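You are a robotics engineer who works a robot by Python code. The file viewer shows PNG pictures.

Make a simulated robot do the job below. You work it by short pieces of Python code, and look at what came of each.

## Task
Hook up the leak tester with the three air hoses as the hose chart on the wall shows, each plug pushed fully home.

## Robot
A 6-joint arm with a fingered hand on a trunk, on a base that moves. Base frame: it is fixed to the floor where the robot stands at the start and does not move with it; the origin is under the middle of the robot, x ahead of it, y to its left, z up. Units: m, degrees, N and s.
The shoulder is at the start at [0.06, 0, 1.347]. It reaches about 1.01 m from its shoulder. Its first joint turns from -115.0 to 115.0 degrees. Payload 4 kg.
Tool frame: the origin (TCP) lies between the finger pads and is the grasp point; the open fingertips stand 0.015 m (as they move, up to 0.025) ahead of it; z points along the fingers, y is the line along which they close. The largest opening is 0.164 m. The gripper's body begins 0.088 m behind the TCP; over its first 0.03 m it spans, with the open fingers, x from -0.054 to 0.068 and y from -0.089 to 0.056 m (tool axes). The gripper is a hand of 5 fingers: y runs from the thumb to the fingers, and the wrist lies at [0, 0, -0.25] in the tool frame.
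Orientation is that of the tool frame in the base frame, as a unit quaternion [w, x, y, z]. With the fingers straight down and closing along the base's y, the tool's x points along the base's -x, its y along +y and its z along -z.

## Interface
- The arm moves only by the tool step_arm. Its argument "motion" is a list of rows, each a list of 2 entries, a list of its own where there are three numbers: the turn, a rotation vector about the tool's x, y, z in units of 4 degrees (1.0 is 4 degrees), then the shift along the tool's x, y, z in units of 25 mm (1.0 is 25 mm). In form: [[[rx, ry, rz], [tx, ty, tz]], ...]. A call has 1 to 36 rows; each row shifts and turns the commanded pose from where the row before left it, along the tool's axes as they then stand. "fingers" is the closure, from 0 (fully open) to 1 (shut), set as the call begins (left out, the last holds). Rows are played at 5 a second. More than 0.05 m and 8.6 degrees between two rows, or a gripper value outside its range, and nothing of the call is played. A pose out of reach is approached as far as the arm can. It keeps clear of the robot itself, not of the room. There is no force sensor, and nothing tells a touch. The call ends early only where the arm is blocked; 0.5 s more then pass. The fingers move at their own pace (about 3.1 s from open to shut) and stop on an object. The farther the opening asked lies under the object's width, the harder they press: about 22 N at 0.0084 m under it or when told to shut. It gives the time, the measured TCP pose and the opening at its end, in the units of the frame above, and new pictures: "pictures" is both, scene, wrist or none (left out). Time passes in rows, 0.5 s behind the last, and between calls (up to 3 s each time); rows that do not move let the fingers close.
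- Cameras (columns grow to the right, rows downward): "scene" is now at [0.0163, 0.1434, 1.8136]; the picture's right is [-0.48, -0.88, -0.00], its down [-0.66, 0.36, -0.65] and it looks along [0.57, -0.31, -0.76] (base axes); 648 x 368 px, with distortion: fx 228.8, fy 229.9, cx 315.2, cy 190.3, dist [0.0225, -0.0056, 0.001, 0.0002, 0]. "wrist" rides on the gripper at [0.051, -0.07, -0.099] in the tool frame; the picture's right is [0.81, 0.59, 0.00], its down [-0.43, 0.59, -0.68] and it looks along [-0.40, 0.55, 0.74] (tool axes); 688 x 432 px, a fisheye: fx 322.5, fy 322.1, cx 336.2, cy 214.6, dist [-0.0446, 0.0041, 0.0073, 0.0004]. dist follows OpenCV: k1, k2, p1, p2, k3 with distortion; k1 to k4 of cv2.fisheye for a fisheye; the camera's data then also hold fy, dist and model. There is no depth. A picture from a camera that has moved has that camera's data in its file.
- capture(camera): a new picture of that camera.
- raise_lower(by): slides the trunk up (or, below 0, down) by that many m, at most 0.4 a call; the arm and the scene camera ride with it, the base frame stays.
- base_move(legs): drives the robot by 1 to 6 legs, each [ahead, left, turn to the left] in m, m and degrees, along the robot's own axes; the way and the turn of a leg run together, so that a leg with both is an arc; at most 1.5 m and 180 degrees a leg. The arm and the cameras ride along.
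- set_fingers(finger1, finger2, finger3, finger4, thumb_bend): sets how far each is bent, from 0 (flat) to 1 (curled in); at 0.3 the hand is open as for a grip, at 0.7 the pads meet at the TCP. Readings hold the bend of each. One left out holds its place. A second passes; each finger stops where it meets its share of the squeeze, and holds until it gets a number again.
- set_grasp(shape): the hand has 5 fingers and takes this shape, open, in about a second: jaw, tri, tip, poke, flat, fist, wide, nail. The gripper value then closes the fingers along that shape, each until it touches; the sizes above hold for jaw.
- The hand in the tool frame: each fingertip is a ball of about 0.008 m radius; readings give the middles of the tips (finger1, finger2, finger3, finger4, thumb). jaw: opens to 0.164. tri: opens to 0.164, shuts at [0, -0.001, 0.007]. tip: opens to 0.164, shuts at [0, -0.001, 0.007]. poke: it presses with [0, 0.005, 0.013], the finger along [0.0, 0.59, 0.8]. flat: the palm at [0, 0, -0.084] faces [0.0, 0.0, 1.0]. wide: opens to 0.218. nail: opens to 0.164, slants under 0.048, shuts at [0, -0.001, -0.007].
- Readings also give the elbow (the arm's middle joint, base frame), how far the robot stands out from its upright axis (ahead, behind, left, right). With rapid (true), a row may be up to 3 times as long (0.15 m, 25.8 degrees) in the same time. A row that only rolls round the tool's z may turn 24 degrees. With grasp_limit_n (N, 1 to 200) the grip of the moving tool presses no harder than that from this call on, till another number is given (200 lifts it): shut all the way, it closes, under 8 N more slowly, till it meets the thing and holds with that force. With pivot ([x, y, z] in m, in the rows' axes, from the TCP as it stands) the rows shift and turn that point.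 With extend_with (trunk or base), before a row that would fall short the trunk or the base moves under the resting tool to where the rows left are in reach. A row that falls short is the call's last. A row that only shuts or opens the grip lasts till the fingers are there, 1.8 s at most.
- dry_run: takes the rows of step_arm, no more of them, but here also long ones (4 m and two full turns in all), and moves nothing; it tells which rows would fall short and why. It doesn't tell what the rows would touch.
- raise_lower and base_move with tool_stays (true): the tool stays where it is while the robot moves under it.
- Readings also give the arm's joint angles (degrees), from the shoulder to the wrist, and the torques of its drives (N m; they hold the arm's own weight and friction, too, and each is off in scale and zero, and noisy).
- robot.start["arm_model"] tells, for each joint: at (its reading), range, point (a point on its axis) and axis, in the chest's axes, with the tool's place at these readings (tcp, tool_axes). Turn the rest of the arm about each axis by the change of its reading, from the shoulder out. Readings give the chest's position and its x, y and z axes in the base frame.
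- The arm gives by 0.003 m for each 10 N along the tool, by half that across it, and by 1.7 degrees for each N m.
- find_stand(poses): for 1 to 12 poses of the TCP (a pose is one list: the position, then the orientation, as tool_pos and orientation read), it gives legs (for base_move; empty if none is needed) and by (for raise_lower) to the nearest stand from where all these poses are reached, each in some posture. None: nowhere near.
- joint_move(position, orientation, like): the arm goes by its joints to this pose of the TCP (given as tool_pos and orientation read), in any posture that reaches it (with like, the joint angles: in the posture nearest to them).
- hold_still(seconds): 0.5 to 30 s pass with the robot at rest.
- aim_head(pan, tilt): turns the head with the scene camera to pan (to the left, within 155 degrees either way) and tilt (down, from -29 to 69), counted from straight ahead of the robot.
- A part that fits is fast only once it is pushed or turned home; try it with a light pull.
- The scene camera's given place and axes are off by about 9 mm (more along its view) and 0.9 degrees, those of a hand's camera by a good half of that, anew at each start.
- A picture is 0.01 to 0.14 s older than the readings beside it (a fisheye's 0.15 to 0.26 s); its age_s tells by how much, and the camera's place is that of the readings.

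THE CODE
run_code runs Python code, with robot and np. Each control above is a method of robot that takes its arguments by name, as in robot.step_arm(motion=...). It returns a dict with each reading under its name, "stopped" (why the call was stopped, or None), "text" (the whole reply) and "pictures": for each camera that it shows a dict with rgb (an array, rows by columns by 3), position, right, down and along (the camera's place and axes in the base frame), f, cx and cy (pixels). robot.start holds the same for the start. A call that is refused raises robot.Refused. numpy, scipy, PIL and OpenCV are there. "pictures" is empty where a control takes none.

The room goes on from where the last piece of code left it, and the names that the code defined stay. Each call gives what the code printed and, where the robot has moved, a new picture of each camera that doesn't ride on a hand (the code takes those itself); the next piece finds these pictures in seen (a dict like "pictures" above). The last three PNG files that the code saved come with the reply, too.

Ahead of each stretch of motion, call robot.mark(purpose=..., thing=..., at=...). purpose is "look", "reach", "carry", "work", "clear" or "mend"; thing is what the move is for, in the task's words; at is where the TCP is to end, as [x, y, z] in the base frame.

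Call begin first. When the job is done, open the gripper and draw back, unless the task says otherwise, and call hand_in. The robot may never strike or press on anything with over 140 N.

Request:
begin()

```text
The code runs in /workdir/runs/start0.
time: 0.0
tool_pos: [0.2716, -0.3744, 1.1825]
orientation: [-0.001, 0.001, 1.0, 0.0]
gripper_width: 0.1638
shape: jaw
bend: [0.3, 0.3, 0.3, 0.3, 0.3]
fingertips: [[0.0853, -0.0282, 0.0068], [0.0531, 0.0727, 0.0069], [-0.0529, 0.073, 0.007], [-0.0848, -0.0285, 0.0066], [-0.0001, -0.0893, 0.0073]]
joint angles: [60.6, 12.0, 0.0, 121.8, 0.0, 46.2, -150.6]
joint torques: [0.12, -15.16, -0.25, -8.27, -0.04, 0.01, -0.18]
elbow: [0.1155, -0.099, 1.686]
trunk travel left (down, up): [-0.875, 0.115]
robot x, y, heading: [0.0004, -0.0012, -0.1]
stands out: [0.368, 0.308, 0.308, 0.474]
chest position: [0.0004, -0.0019, 1.3467]
chest axes: [[1.0, 0.0, -0.0004], [0.0, 1.0, 0.0004], [0.0004, -0.0004, 1.0]]
head pan, tilt: [-28.6, 49.2]
at 0 s; pictures: scene
```

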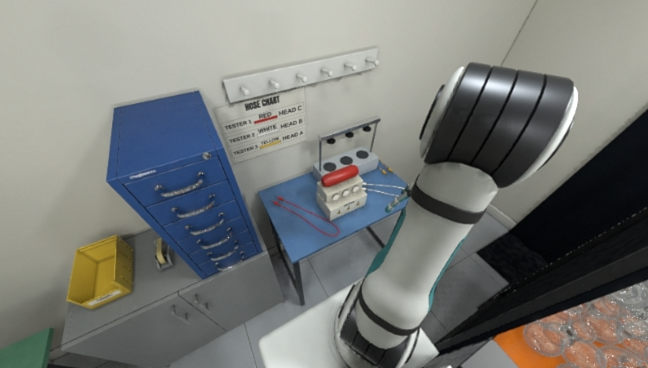

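```python
from PIL import Image
import cv2, json
print({k:v for k,v in robot.start.items() if k not in('pictures','text')})
def save(p,name,box=None,s=3):
    im=Image.fromarray(np.asarray(p['rgb']).astype(np.uint8))
    if box: im=im.crop(box)
    im=im.resize((int(im.width*s),int(im.height*s)),Image.LANCZOS); im.save(name)
r=robot.capture(camera='scene'); print(r['text']); p=r['pictures']['scene']; print({k:v for k,v in p.items() if k!='rgb'})
save(p,'a.png',(200,80,440,270),5)
r=robot.capture(camera='wrist'); w=r['pictures']['wrist']; print({k:v for k,v in w.items() if k!='rgb'})
save(w,'b.png',None,2)
S0=p
```

```text
{'stopped': None, 'time': 0.0, 'tool_pos': [0.2716, -0.3744, 1.1825], 'orientation': [-0.001, 0.001, 1.0, 0.0], 'gripper_width': 0.1638, 'shape': 'jaw', 'bend': [0.3, 0.3, 0.3, 0.3, 0.3], 'fingertips': [[0.0853, -0.0282, 0.0068], [0.0531, 0.0727, 0.0069], [-0.0529, 0.073, 0.007], [-0.0848, -0.0285, 0.0066], [-0.0001, -0.0893, 0.0073]], 'joint angles': [60.6, 12.0, 0.0, 121.8, 0.0, 46.2, -150.6], 'joint torques': [0.12, -15.16, -0.25, -8.27, -0.04, 0.01, -0.18], 'elbow': [0.1155, -0.099, 1.686], 'trunk travel left (down, up)': [-0.875, 0.115], 'robot x, y, heading': [0.0004, -0.0012, -0.1], 'stands out': [0.368, 0.308, 0.308, 0.474], 'chest position': [0.0004, -0.0019, 1.3467], 'chest axes': [[1.0, 0.0, -0.0004], [0.0, 1.0, 0.0004], [0.0004, -0.0004, 1.0]], 'head pan, tilt': [-28.6, 49.2], 'arm_model': {'at': [60.61, 12.03, 0.0, 121.81, -0.01, 46.16, -150.61], 'range': [[-112.0, 112.0], [-18.0, 155.0], [0.0, 0.0], [2.0, 147.0], [-164.0, 164.0], [-81.0, 81.0], [-172.0, 172.0]], 'point': [[0.0595, 0.0005, -0.0996], [0.0595, 0.0006, 0.0004], [0.0703, -0.0186, 0.1039], [0.1142, -0.0966, 0.3373], [0.1732, -0.2014, 0.2758], [0.2706, -0.3742, 0.0855], [0.2706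, -0.3743, 0.0155]], 'axis': [[0.0004, -0.0004, -1.0], [0.8713, 0.4907, 0.0001], [0.0, 0.0, 0.0], [0.8713, 0.4907, 0.0001], [0.3542, -0.6287, -0.6923], [0.8713, 0.4908, 0.0], [0.0003, -0.0004, -1.0]], 'slides': [False, False, False, False, False, False, False], 'tcp': [0.2706, -0.3744, -0.1645], 'tool_axes': [[-1.0, 0.0, -0.0003], [0.0, 1.0, -0.0004], [0.0003, -0.0004, -1.0]]}}
taken
{'position': array([0.0163, 0.1434, 1.8136]), 'right': array([-4.793e-01, -8.776e-01, -2.000e-04]), 'down': array([-0.6641,  0.3629, -0.6537]), 'along': array([ 0.5738, -0.3132, -0.7568]), 'f': 228.8, 'cx': 315.2, 'cy': 190.3, 'fy': 229.9, 'dist': array([ 0.0225, -0.0056,  0.001 ,  0.0002,  0.    ]), 'model': 'radial', 'age_s': 0.025}
{'position': array([ 0.2205, -0.4448,  1.279 ]), 'right': array([-0.8087,  0.5882,  0.001 ]), 'down': array([0.4327, 0.5939, 0.6781]), 'along': array([ 0.3982,  0.549 , -0.7349]), 'f': 322.5, 'cx': 336.2, 'cy': 214.6, 'fy': 322.1, 'dist': array([-0.0446,  0.0041,  0.0073,  0.0004]), 'model': 'fisheye', 'age_s': 0.199}
at 0 s; pictures: a.png, b.png
```

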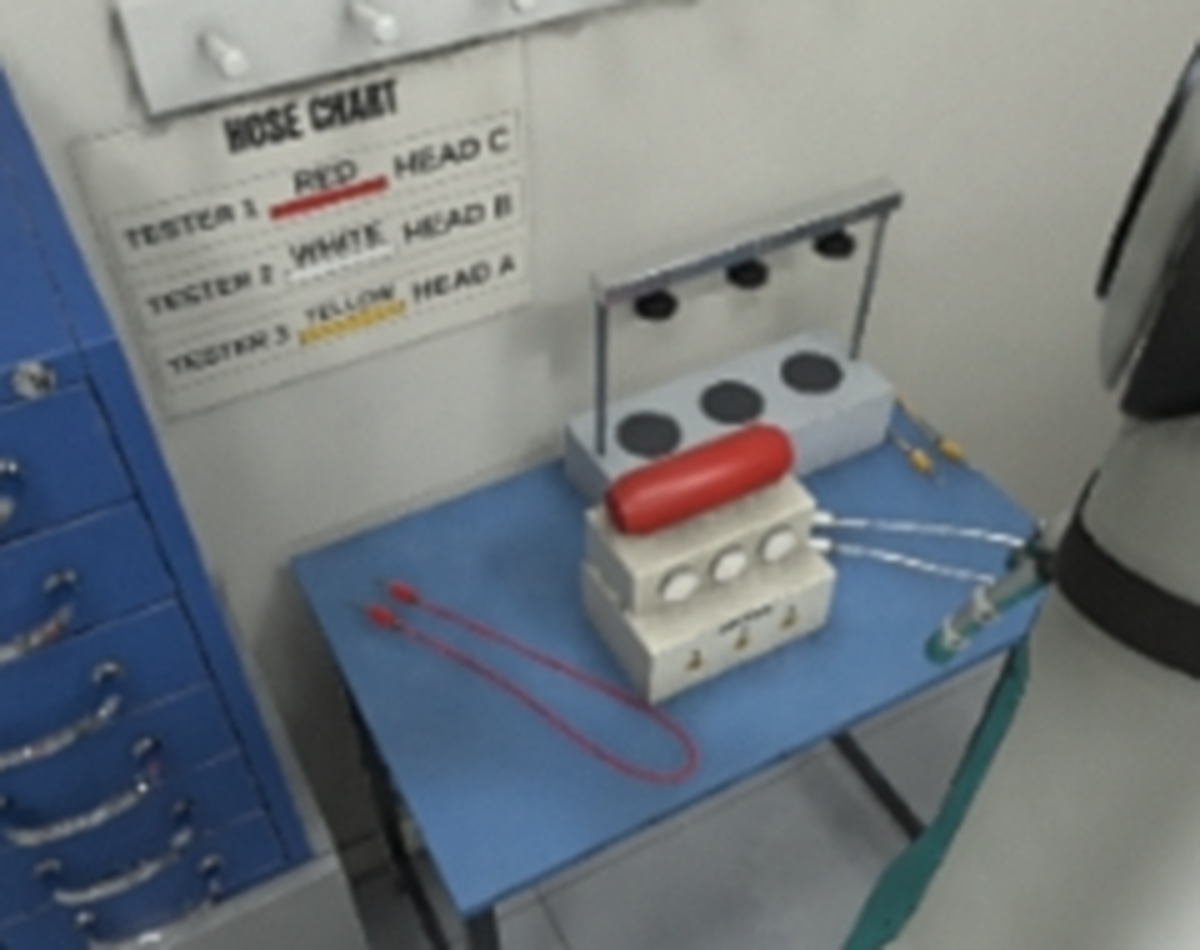

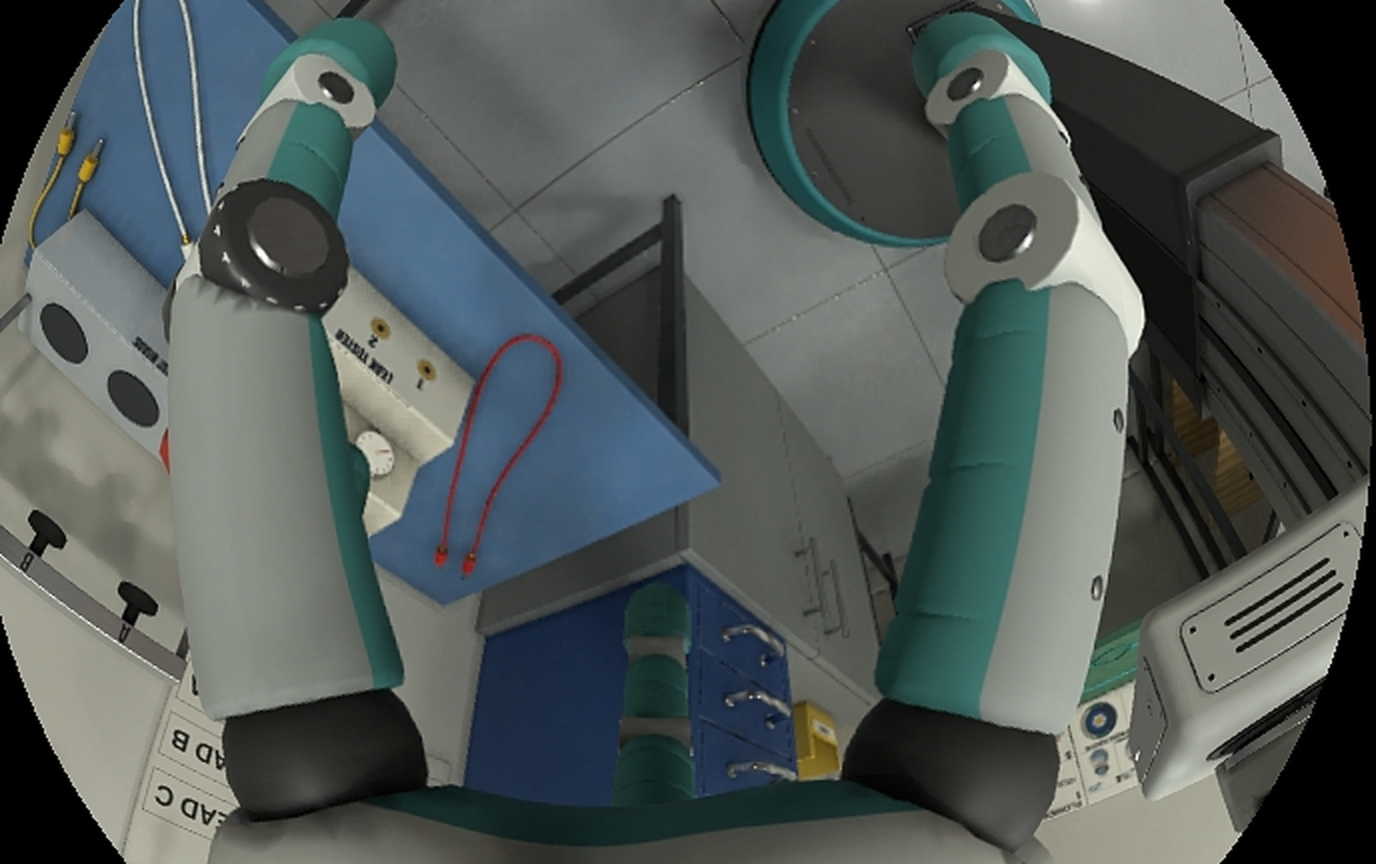

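```python
from scipy.spatial.transform import Rotation as Rot
W0=w
def camR(p): return np.array([p['right'],p['down'],p['along']],float).T
def Kmat(p): return np.array([[p['f'],0,p['cx']],[0,p['fy'],p['cy']],[0,0,1.]])
def ray(p,uv):
    pt=np.array(uv,float).reshape(1,1,2)
    if p['model']=='fisheye':
        x=(uv[0]-p['cx'])/p['f']; y=(uv[1]-p['cy'])/p['fy']; td=np.hypot(x,y); k=p['dist']; t=td
        for _ in range(20): t=td/(1+k[0]*t**2+k[1]*t**4+k[2]*t**6+k[3]*t**8)
        d=np.array([np.sin(t)*x/max(td,1e-9),np.sin(t)*y/max(td,1e-9),np.cos(t)])
    else:
        n=cv2.undistortPoints(pt,Kmat(p),np.array(p['dist'])).ravel(); d=np.array([n[0],n[1],1.])
    d=camR(p)@d; return np.array(p['position'],float),d/np.linalg.norm(d)
def proj(p,X):
    X=np.atleast_2d(X); c=(X-np.array(p['position']))@camR(p)
    if p['model']=='fisheye':
        r=np.hypot(c[:,0],c[:,1]); t=np.arctan2(r,c[:,2]); k=p['dist']; td=t*(1+k[0]*t**2+k[1]*t**4+k[2]*t**6+k[3]*t**8)
        return np.stack([p['cx']+p['f']*td*c[:,0]/r,p['cy']+p['fy']*td*c[:,1]/r],1)
    return cv2.projectPoints(c.reshape(-1,1,3),np.zeros(3),np.zeros(3),Kmat(p),np.array(p['dist']))[0].reshape(-1,2)
def onz(p,uv,z):
    o,d=ray(p,uv); return o+d*(z-o[2])/d[2]
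def tri(obs):
    A=np.zeros((3,3));b=np.zeros(3);rs=[]
    for p,uv in obs:
        o,d=ray(p,uv);M=np.eye(3)-np.outer(d,d);A+=M;b+=M@o;rs.append((o,M))
    X=np.linalg.solve(A,b); return X,[float(np.linalg.norm(M@(X-o))) for o,M in rs]
np.set_printoptions(precision=4,suppress=True,linewidth=150)
def s5(u,v): return (200+u/5-0.4,80+v/5-0.4)
def w2(u,v): return (u/2-.25,v/2-.25)
for n,a,b in [('tbl FL',(466,913),(720,479)),('tbl BL',(292,560),(443,604)),('red1',(402,592),(441,557)),('red2',(381,615),(469,565)),('port1',(695,662),(427,370)),('port2',(741,641),(380,327)),('y1',(921,460),(89,169)),('y2',(952,449),(66,141)),('padC',(811,373),(64,334)),('padB',(731,401),(133,398))]:
    print(n,*tri([(S0,s5(*a)),(W0,w2(*b))]))
save(W0,'b.png',(0,0,300,330),4)
save(S0,'a.png',None,2)
```

```text
tbl FL [0.477  0.0181 0.7792] [0.01412880635612906, 0.01412880635612913]
tbl BL [0.9702 0.0112 0.7827] [0.015186924034730634, 0.015186924034730518]
red1 [ 0.85  -0.081  0.797] [0.014606045766745354, 0.014606045766745285]
red2 [ 0.831  -0.0469  0.7962] [0.014262764560568212, 0.014262764560568512]
port1 [ 0.5823 -0.304   0.8356] [0.012627163421570437, 0.01262716342157051]
port2 [ 0.5829 -0.3631  0.8338] [0.012755678856756544, 0.012755678856756545]
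y1 [ 0.6925 -0.7033  0.8435] [0.010085523870122718, 0.010085523870122647]
y2 [ 0.6833 -0.7417  0.8505] [0.009285261097851048, 0.009285261097850902]
padC [ 0.83   -0.6298  0.9072] [0.010575998437371035, 0.010575998437370997]
padB [ 0.8457 -0.5237  0.8958] [0.010536513690887771, 0.010536513690887813]
at 0 s; pictures: b.png, a.png
```

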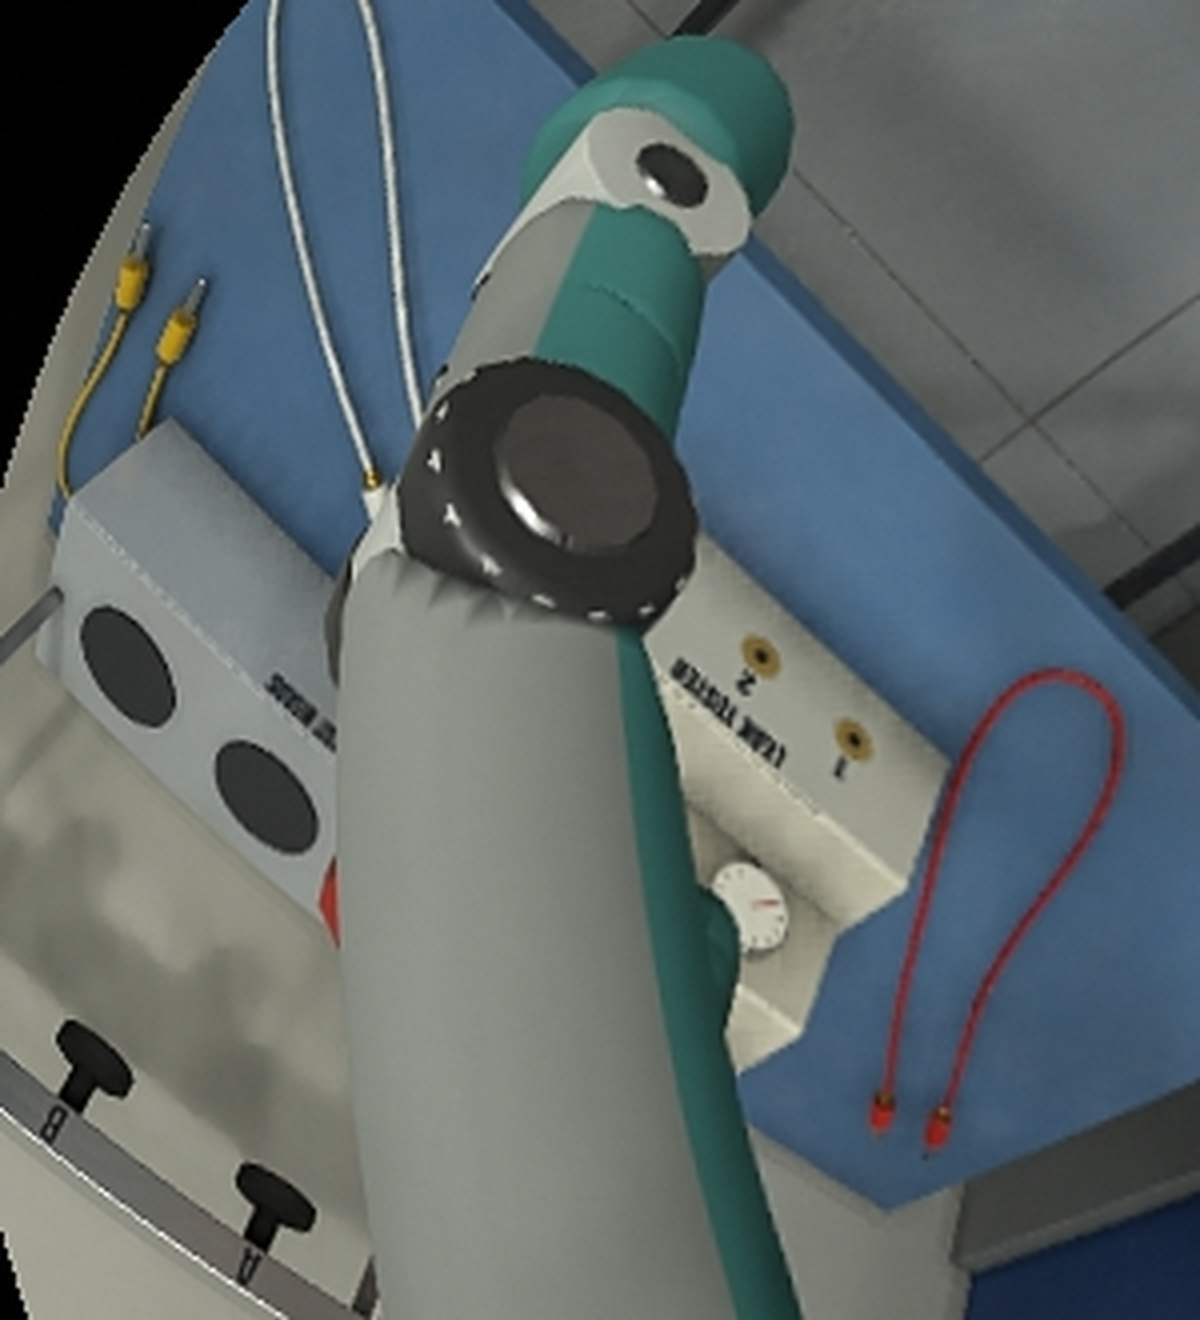

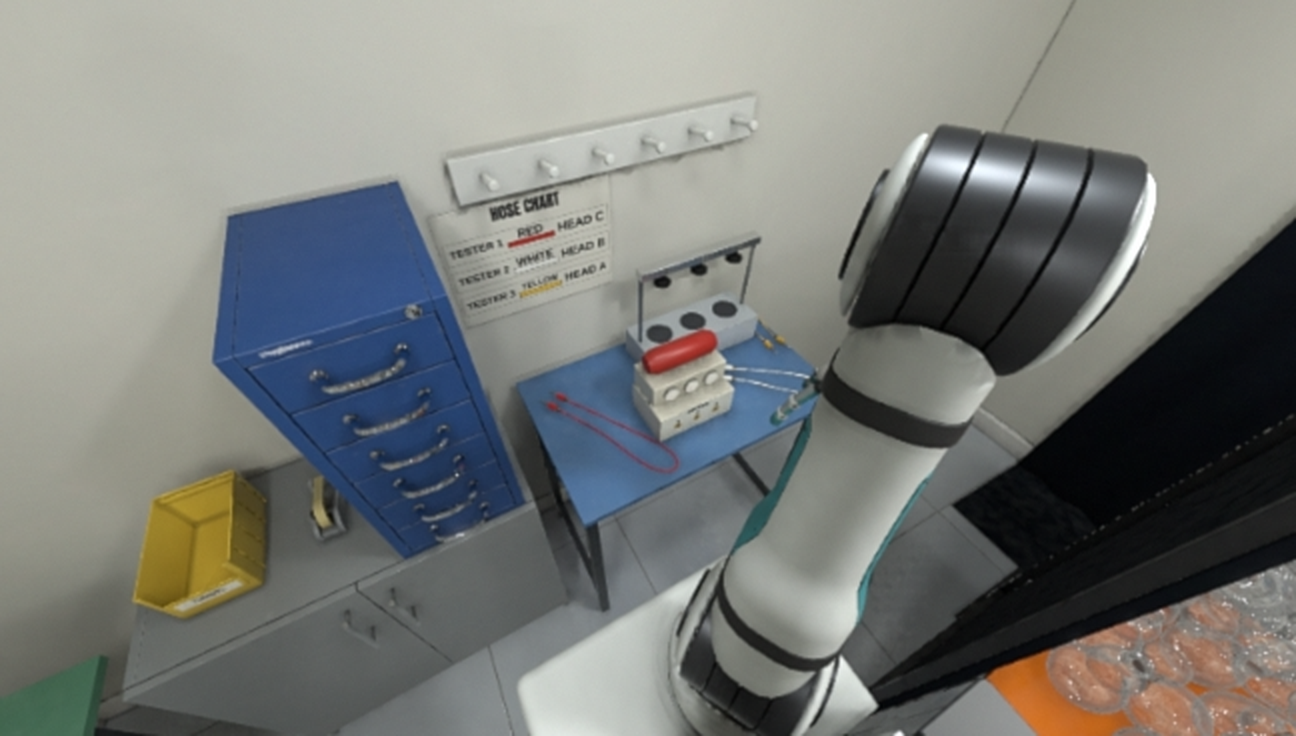

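```python
def ortho(p,z,xr,yr,res):
    xs=np.arange(xr[1],xr[0],-res); ys=np.arange(yr[1],yr[0],-res)
    X,Y=np.meshgrid(xs,ys,indexing='ij'); P=np.stack([X,Y,np.full_like(X,z)],-1).reshape(-1,3)
    uv=proj(p,P).reshape(X.shape+(2,)).astype(np.float32)
    c=((P-np.array(p['position']))@camR(p)); ang=np.degrees(np.arctan2(np.hypot(c[:,0],c[:,1]),c[:,2])).reshape(X.shape)
    im=cv2.remap(np.asarray(p['rgb']).astype(np.uint8),uv[...,0],uv[...,1],cv2.INTER_CUBIC)
    im[ang>(62 if p['model']!='fisheye' else 85)]=0
    return im
def grid(im,xr,yr,res,step):
    im=im.copy()
    for x in np.arange(np.ceil(xr[0]/step)*step,xr[1],step):
        v=int(round((xr[1]-x)/res)); cv2.line(im,(0,v),(12,v),(255,255,0),1); cv2.putText(im,'%.2f'%x,(14,v+4),0,0.4,(255,255,0),1)
    for y in np.arange(np.ceil(yr[0]/step)*step,yr[1],step):
        u=int(round((yr[1]-y)/res)); cv2.line(im,(u,0),(u,12),(255,255,0),1); cv2.putText(im,'%.2f'%y,(u-18,24),0,0.4,(255,255,0),1)
    return im
xr=(-0.8,1.2);yr=(-1.6,0.6)
Image.fromarray(np.hstack([grid(ortho(q,0,xr,yr,0.003),xr,yr,0.003,0.2) for q in (S0,W0)])).save('a.png')
xr=(0.4,1.05);yr=(-1.0,0.1)
Image.fromarray(np.vstack([grid(ortho(q,0.78,xr,yr,0.001),xr,yr,0.001,0.1) for q in (S0,W0)])).save('b.png')
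```

```text
at 0 s; pictures: a.png, b.png
```

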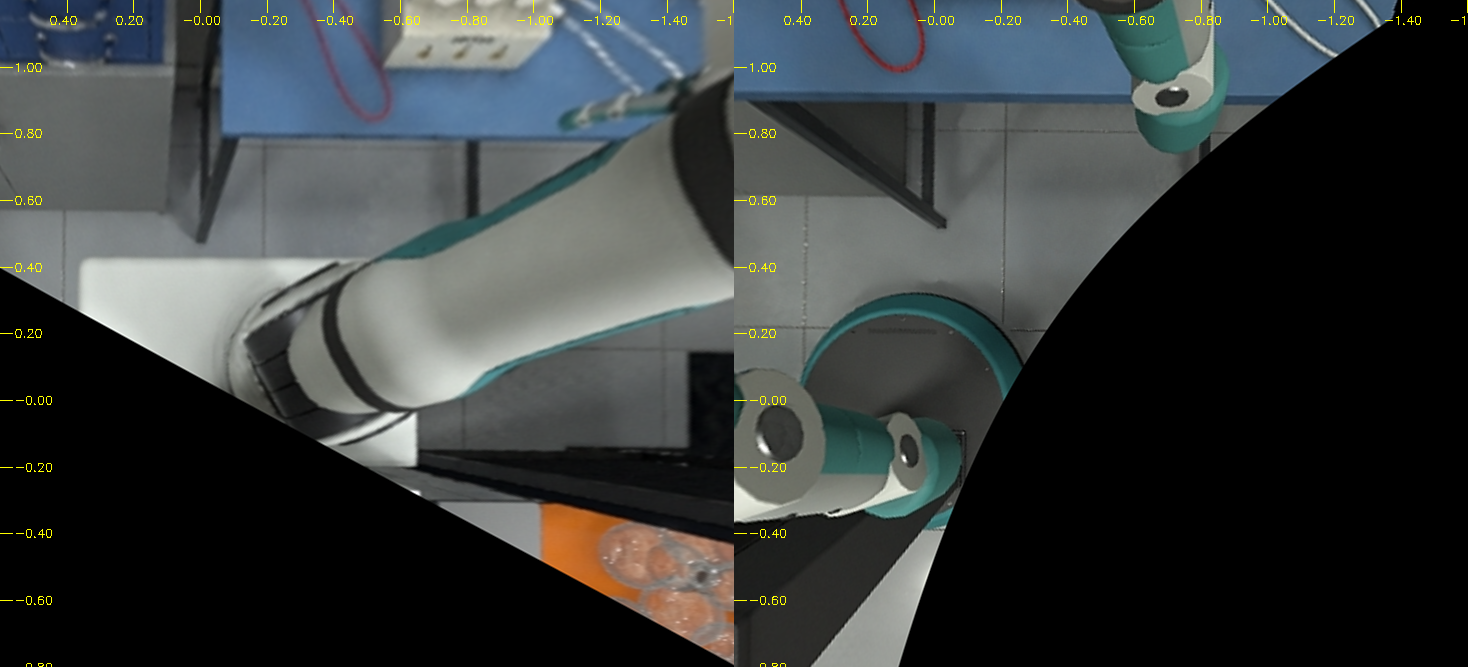

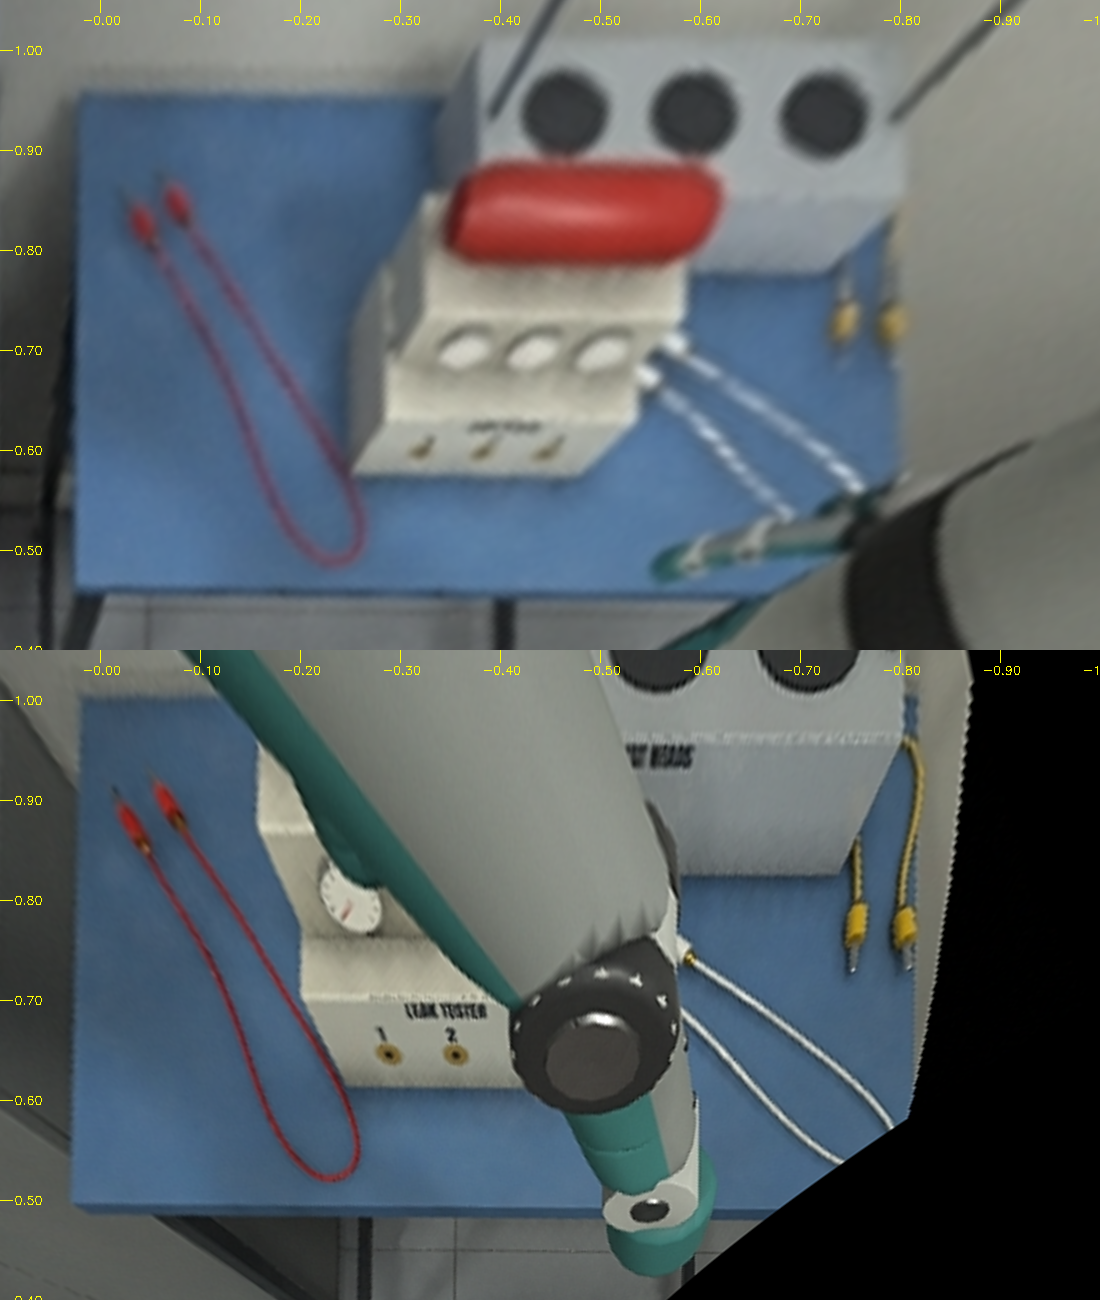

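```python
robot.mark(purpose='look',thing='floor on the way to the leak tester',at=[0.2716,-0.3744,1.1825])
r=robot.aim_head(pan=-105,tilt=62); S1=r['pictures']['scene']; print(r['text'])
save(S1,'a.png',None,2)
xr=(-1.0,1.0);yr=(-1.6,0.6)
Image.fromarray(grid(ortho(S1,0,xr,yr,0.002),xr,yr,0.002,0.2)).save('b.png')
```

```text
time: 1.9
tool_pos: [0.2711, -0.3744, 1.1829]
orientation: [-0.001, 0.001, 1.0, 0.0]
gripper_width: 0.1638
shape: jaw
bend: [0.3, 0.3, 0.3, 0.3, 0.3]
fingertips: [[0.0853, -0.0282, 0.0068], [0.0531, 0.0727, 0.0069], [-0.0529, 0.073, 0.007], [-0.0848, -0.0285, 0.0066], [-0.0001, -0.0893, 0.0073]]
joint angles: [60.7, 12.0, 0.0, 121.8, 0.0, 46.2, -150.6]
joint torques: [0.22, -14.96, -0.29, -8.32, -0.03, 0.03, -0.18]
elbow: [0.1155, -0.099, 1.686]
trunk travel left (down, up): [-0.875, 0.115]
robot x, y, heading: [0.0004, -0.0012, -0.1]
stands out: [0.368, 0.308, 0.308, 0.474]
chest position: [0.0003, -0.0019, 1.3467]
chest axes: [[1.0, 0.0, -0.0003], [0.0, 1.0, 0.0004], [0.0003, -0.0004, 1.0]]
head pan, tilt: [-105.0, 62.0]
at 2 s; pictures: scene, a.png, b.png
```

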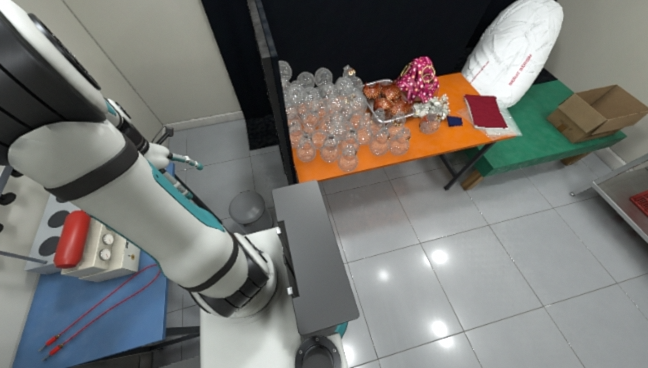

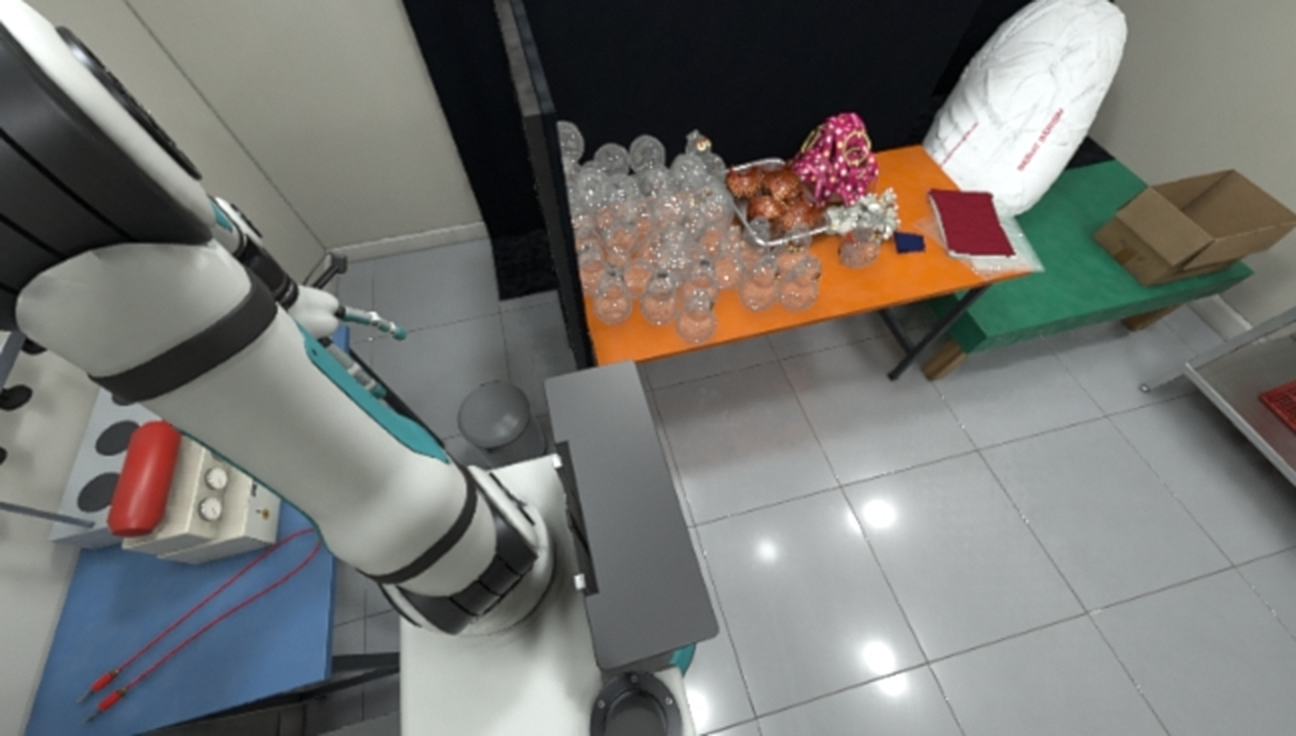

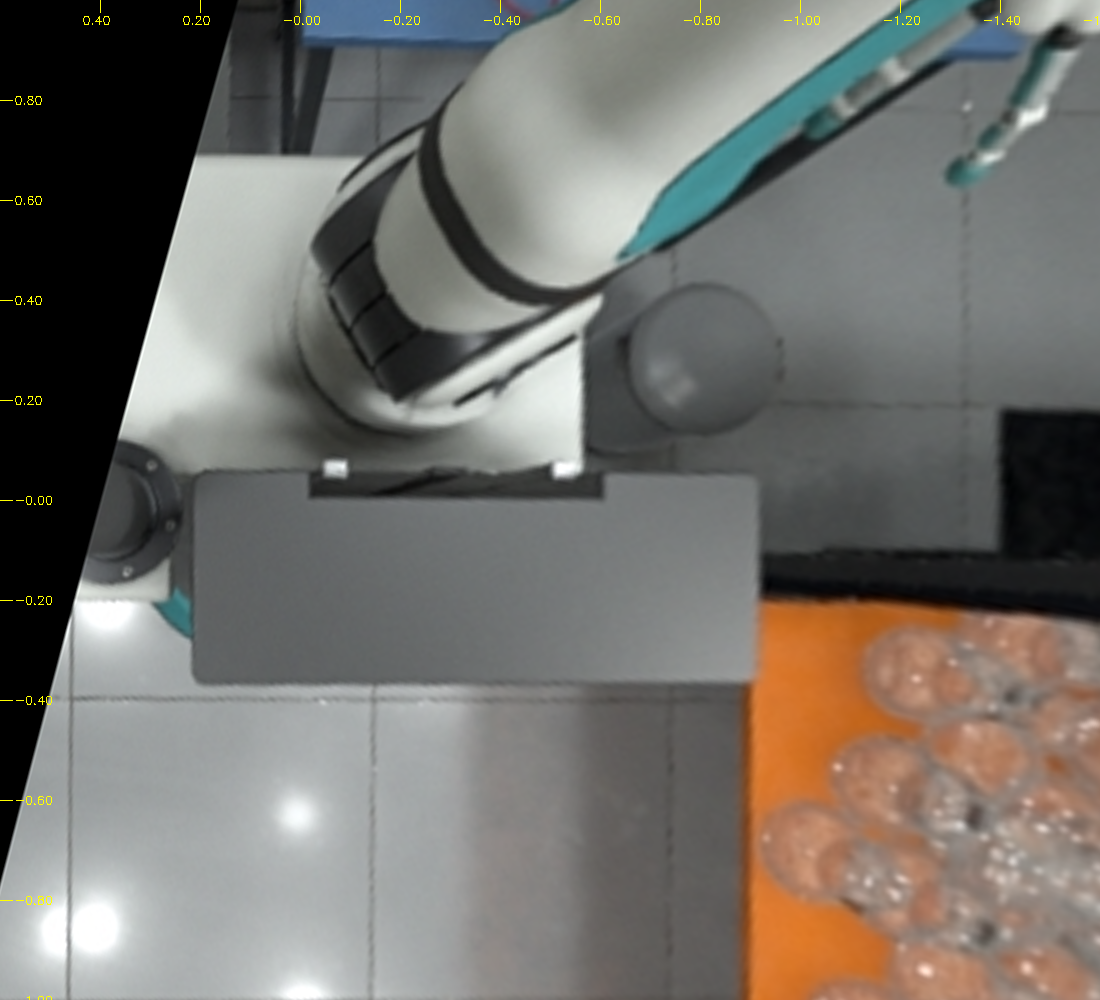

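```python
print({k:v for k,v in S1.items() if k!='rgb'})
for y in (-0.46,-0.52,-0.58,-0.6,-0.63):
    print(y,proj(W0,[0.80,y,0.83])*4, (proj(S0,[0.78,y,0.83])-[200,80])*5)
AM=robot.start['arm_model']
Q0=np.array(AM['at']);PT=np.array(AM['point']);AX=np.array(AM['axis']);RG=np.array(AM['range'])
TCP0=np.array(AM['tcp']);TA0=np.array(AM['tool_axes']).T
def fk(q,chest=np.array([0,0,1.3467]),hd=0):
    R=np.eye(3);t=np.zeros(3);pts=[]
    for i in range(7):
        pts.append(R@PT[i]+t)
        if i==2: continue
        Ri=Rot.from_rotvec(AX[i]/np.linalg.norm(AX[i])*np.radians(q[i]-Q0[i])).as_matrix()
        t=R@(PT[i]-Ri@PT[i])+t;R=R@Ri
    H=Rot.from_euler('z',hd,degrees=True).as_matrix()
    return H@(R@TCP0+t)+chest,H@R@TA0,np.array(pts)@H.T+chest
from scipy.optimize import least_squares
IDX=[0,1,3,4,5,6]
def ik(P,R,q0,chest=np.array([0,0,1.3467]),hd=0):
    def full(x):
        q=np.zeros(7);q[IDX]=x;return q
    def f(x):
        p,r,_=fk(full(x),chest,hd);return np.r_[(p-P)*1000,np.degrees(Rot.from_matrix(r@R.T).as_rotvec())*3]
    s=least_squares(f,np.clip(np.array(q0,float)[IDX],RG[IDX,0]+.1,RG[IDX,1]-.1),bounds=(RG[IDX,0],RG[IDX,1]),max_nfev=60)
    return full(s.x),np.linalg.norm(s.fun)
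def q2R(q): return Rot.from_quat([q[1],q[2],q[3],q[0]]).as_matrix()
def R2q(R):
    q=Rot.from_matrix(R).as_quat();return [float(q[3]),float(q[0]),float(q[1]),float(q[2])]
print(fk(Q0)[:2])
save(W0,'a.png',(0,90,110,350),6)
save(S0,'b.png',(305,105,395,195),12)
save(S1,'c.png',(0,150,170,300),7)
```

```text
{'position': array([-0.0776,  0.1167,  1.796 ]), 'right': array([-0.966 ,  0.2586,  0.0004]), 'down': array([ 0.2282,  0.8531, -0.4692]), 'along': array([-0.1217, -0.4531, -0.8831]), 'f': 228.8, 'cx': 315.2, 'cy': 190.3, 'fy': 229.9, 'dist': array([ 0.0225, -0.0056,  0.001 ,  0.0002,  0.    ]), 'model': 'radial', 'age_s': 0.023}
-0.46 [[446.1152 740.5884]] [[712.5857 481.7964]]
-0.52 [[370.1318 671.8363]] [[754.1267 464.7231]]
-0.58 [[297.2704 602.833 ]] [[794.5943 448.0937]]
-0.6 [[273.7764 579.9129]] [[807.8533 442.6458]]
-0.63 [[239.3238 545.6969]] [[827.532  434.5607]]
(array([ 0.2706, -0.3744,  1.1822]), array([[-1.    ,  0.    ,  0.0003],
       [ 0.    ,  1.    , -0.0004],
       [-0.0003, -0.0004, -1.    ]]))
at 2 s; pictures: a.png, b.png, c.png
```

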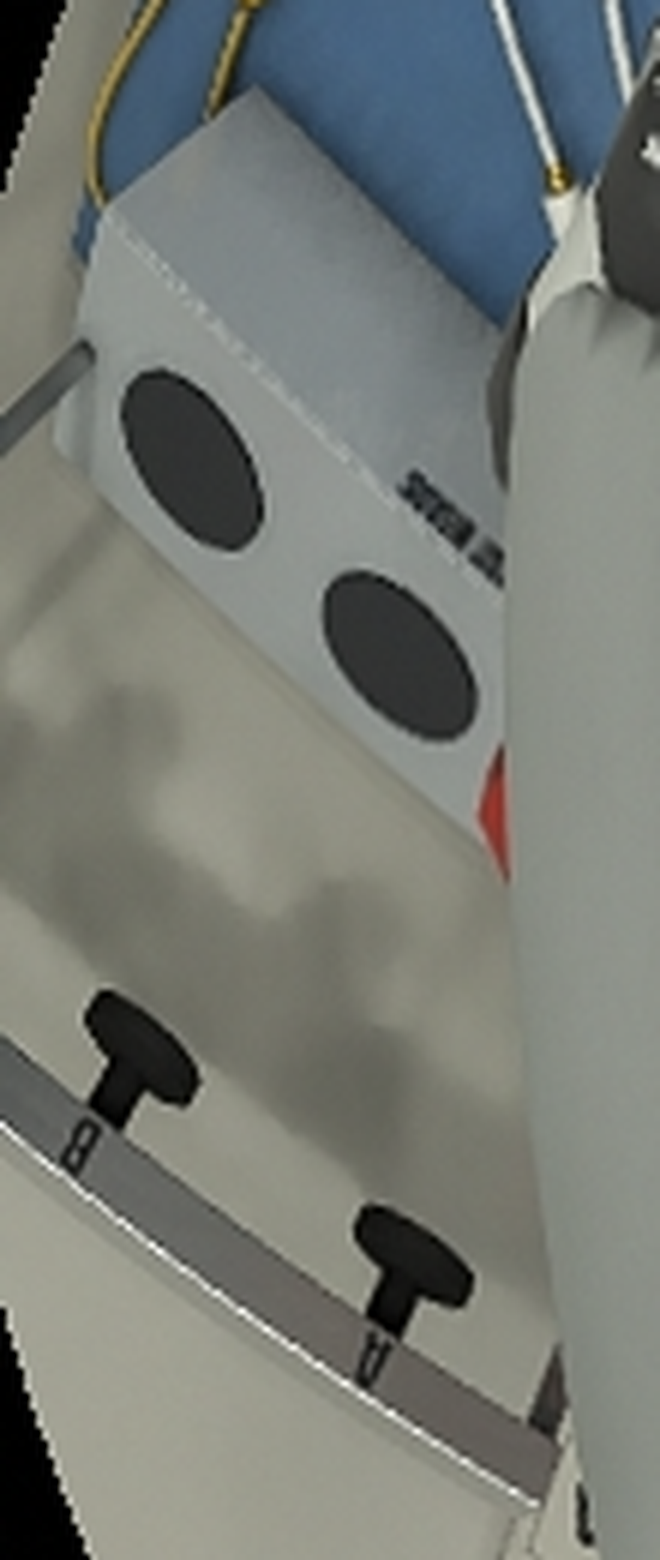

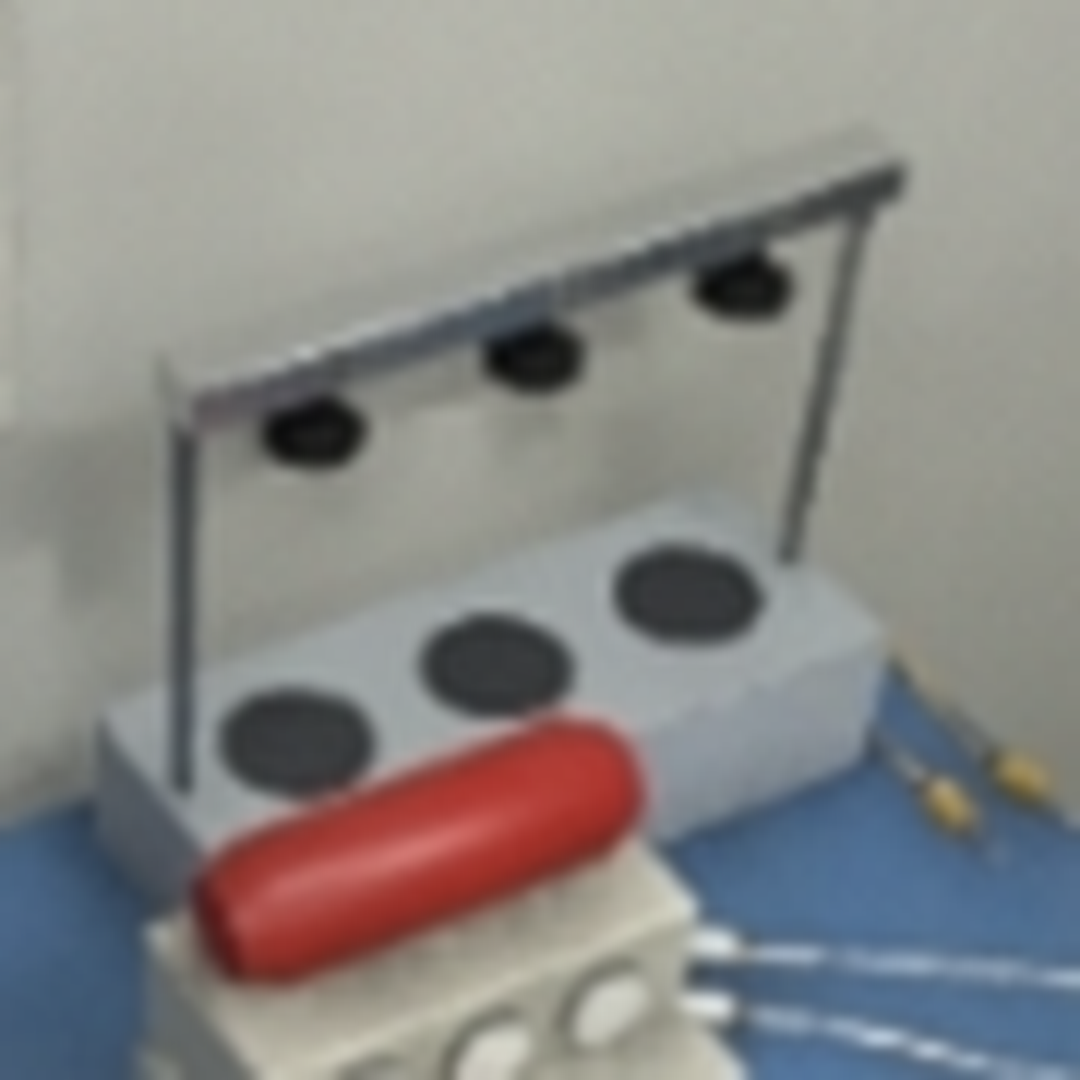

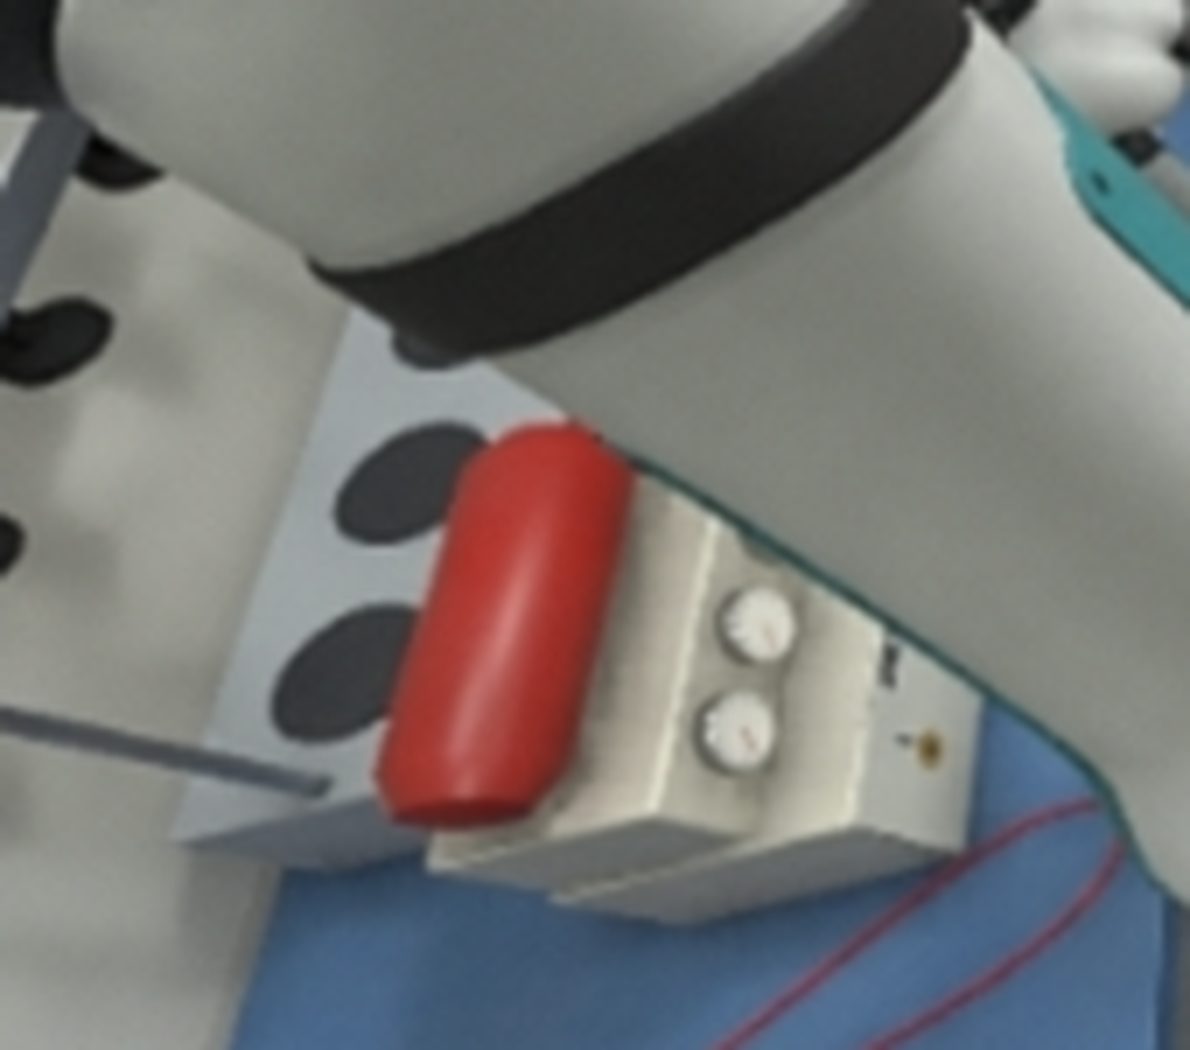

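```python
def zoom(p,box,s,name=None,marks=None,step=10,gain=1.0):
    a=np.asarray(p['rgb']).astype(np.float32)*gain
    x0,y0,x1,y1=[int(b) for b in box]
    M=np.array([[s,0,-(x0)*s],[0,s,-(y0)*s]],float)   # pixel centre (x0,y0) -> (0,0)
    im=cv2.warpAffine(a,M,(int((x1-x0)*s),int((y1-y0)*s)),flags=cv2.INTER_CUBIC).clip(0,255).astype(np.uint8).copy()
    for x in range((x0//step+1)*step,x1,step):
        u=int((x-x0)*s);cv2.line(im,(u,0),(u,6),(255,255,0),1);cv2.putText(im,str(x),(u-12,18),0,0.4,(255,255,0),1)
    for y in range((y0//step+1)*step,y1,step):
        v=int((y-y0)*s);cv2.line(im,(0,v),(6,v),(255,255,0),1);cv2.putText(im,str(y),(8,v+4),0,0.4,(255,255,0),1)
    if marks is not None:
        for m in np.atleast_2d(marks):
            if np.all(np.abs(m)<5000): cv2.circle(im,(int(round((m[0]-x0)*s)),int(round((m[1]-y0)*s))),2,(255,0,255),-1)
    if name: Image.fromarray(im).save(name)
    return im
def c7(u,v): return (u/7-0.43,150+v/7-0.43)
def c12(u,v): return (305+u/12-.46,105+v/12-.46)
def w4(u,v): return (u/4-.375,v/4-.375)
def w6(u,v): return (u/6-.42,90+v/6-.42)
pts={
'FL':[('S0',s5(466,913)),('W0',w2(720,479)),('S1',w2(328,677))],
'BL':[('S0',s5(292,560)),('W0',w4(888,1210))],
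'r1':[('S0',s5(402,592)),('W0',w4(881,1117)),('S1',w2(103,683))],
'r2':[('S0',s5(381,615)),('W0',w4(938,1132)),('S1',w2(111,701))],
'p1':[('S0',s5(695,662)),('W0',w4(854,740)),('S1',c7(929,749))],
'p2':[('S0',s5(741,641)),('W0',w4(761,657))],
'y1':[('S0',c12(948,803)),('W0',w4(176,338))],
'y2':[('S0',c12(1022,776)),('W0',w4(130,286))],
'padC':[('S0',c12(688,594)),('W0',w6(192,460))],
'padB':[('S0',c12(498,666)),('W0',w6(400,656))],
'g1':[('S0',s5(680,584)),('W0',w4(751,907)),('S1',c7(738,731))],
'tFLb':[('S0',s5(652,703)),('W0',w4(950,764)),('S1',c7(964,850))],
'hA':[('S0',c12(314,432)),('W0',w6(413,1257))],
'hB':[('S0',c12(534,355)),('W0',w6(141,1047)),('S1',c7(55,341))],
'hFRb':[('S0',c12(866,760)),('W0',w6(256,87))],
'hFRt':[('S0',c12(884,636)),('W0',w6(103,212))],
'foot':[('S0',w2(605,609)),('W0',w2(671,197))],
}
PICS={'S0':S0,'S1':S1,'W0':W0}
CAL={'radial':np.zeros(6),'fisheye':np.zeros(6)}
def corr(p,c=None):
    c=CAL[p['model']] if c is None else c
    R=camR(p);R2=R@Rot.from_rotvec(c[:3]).as_matrix();q=dict(p)
    q['position']=np.array(p['position'])+R@c[3:];q['right'],q['down'],q['along']=R2.T;return q
def bundle(pts,PICS,extra=None):
    names=list(pts);X0=np.array([tri([(corr(PICS[k]),uv) for k,uv in pts[n]])[0] for n in names])
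    def f(x):
        cs={'radial':x[:6],'fisheye':x[6:12]};X=x[12:].reshape(-1,3);P={k:corr(p,cs[p['model']]) for k,p in PICS.items()}
        r=[x[:3]/np.radians(.6),x[3:6]/.006,x[6:9]/np.radians(.35),x[9:12]/.0035]
        for n,Xi in zip(names,X):
            for k,uv in pts[n]: r.append((proj(P[k],Xi)[0]-uv)/0.5)
        if extra: r.append(extra(dict(zip(names,X)),cs))
        return np.concatenate(r)
    s=least_squares(f,np.r_[CAL['radial'],CAL['fisheye'],X0.ravel()],loss='soft_l1',x_scale=0.01)
    return s.x[:6],s.x[6:12],dict(zip(names,s.x[12:].reshape(-1,3))),s
ex=lambda X,cs:np.array([(X['FL'][2]-X['BL'][2])/.001,(X['FL'][2]-X['tFLb'][2])/.001,(X['FL'][2]-X['hFRb'][2])/.001,(X['r1'][2]-X['FL'][2]-.009)/.001,(X['y1'][2]-X['FL'][2]-.009)/.001,(X['y2'][2]-X['FL'][2]-.009)/.001,(X['padB'][2]-X['padC'][2])/.001,X['foot'][2]/.003])
cs,cw,X,s=bundle(pts,PICS,ex);print(np.degrees(cs[:3]),cs[3:],np.degrees(cw[:3]),cw[3:],np.sqrt(np.mean(s.fun**2)))
for k,v in X.items():print(k,v)
CAL['radial']=cs;CAL['fisheye']=cw
xr=(-0.4,0.9);yr=(-1.2,0.3)
Image.fromarray(grid(ortho(corr(S1),0,xr,yr,0.0015),xr,yr,0.0015,0.1)).save('b.png')
zoom(S1,(215,175,300,245),10,'a.png',gain=1.8)
```

```text
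[ 0.7978 -0.4228  0.222 ] [-0.0037 -0.0001  0.0113] [-0.55    1.0857  0.2051] [ 0.0014  0.0009 -0.0029] 0.6198092485168155
FL [0.4769 0.0237 0.7998]
BL [0.9672 0.021  0.7998]
r1 [ 0.8551 -0.0701  0.8089]
r2 [ 0.833  -0.0369  0.8099]
p1 [ 0.5917 -0.2946  0.8382]
p2 [ 0.5933 -0.3535  0.8355]
y1 [ 0.7349 -0.7201  0.8088]
y2 [ 0.7332 -0.7652  0.8089]
padC [ 0.8673 -0.6362  0.8867]
padB [ 0.8685 -0.5195  0.8867]
g1 [ 0.6301 -0.2949  0.9234]
tFLb [ 0.5928 -0.2415  0.8005]
hA [ 0.8708 -0.4044  1.0715]
hB [ 0.8667 -0.5213  1.0714]
hFRb [ 0.7921 -0.7082  0.8   ]
hFRt [ 0.7976 -0.7099  0.884 ]
foot [ 0.5117 -0.002  -0.0006]
at 2 s; pictures: b.png, a.png
```

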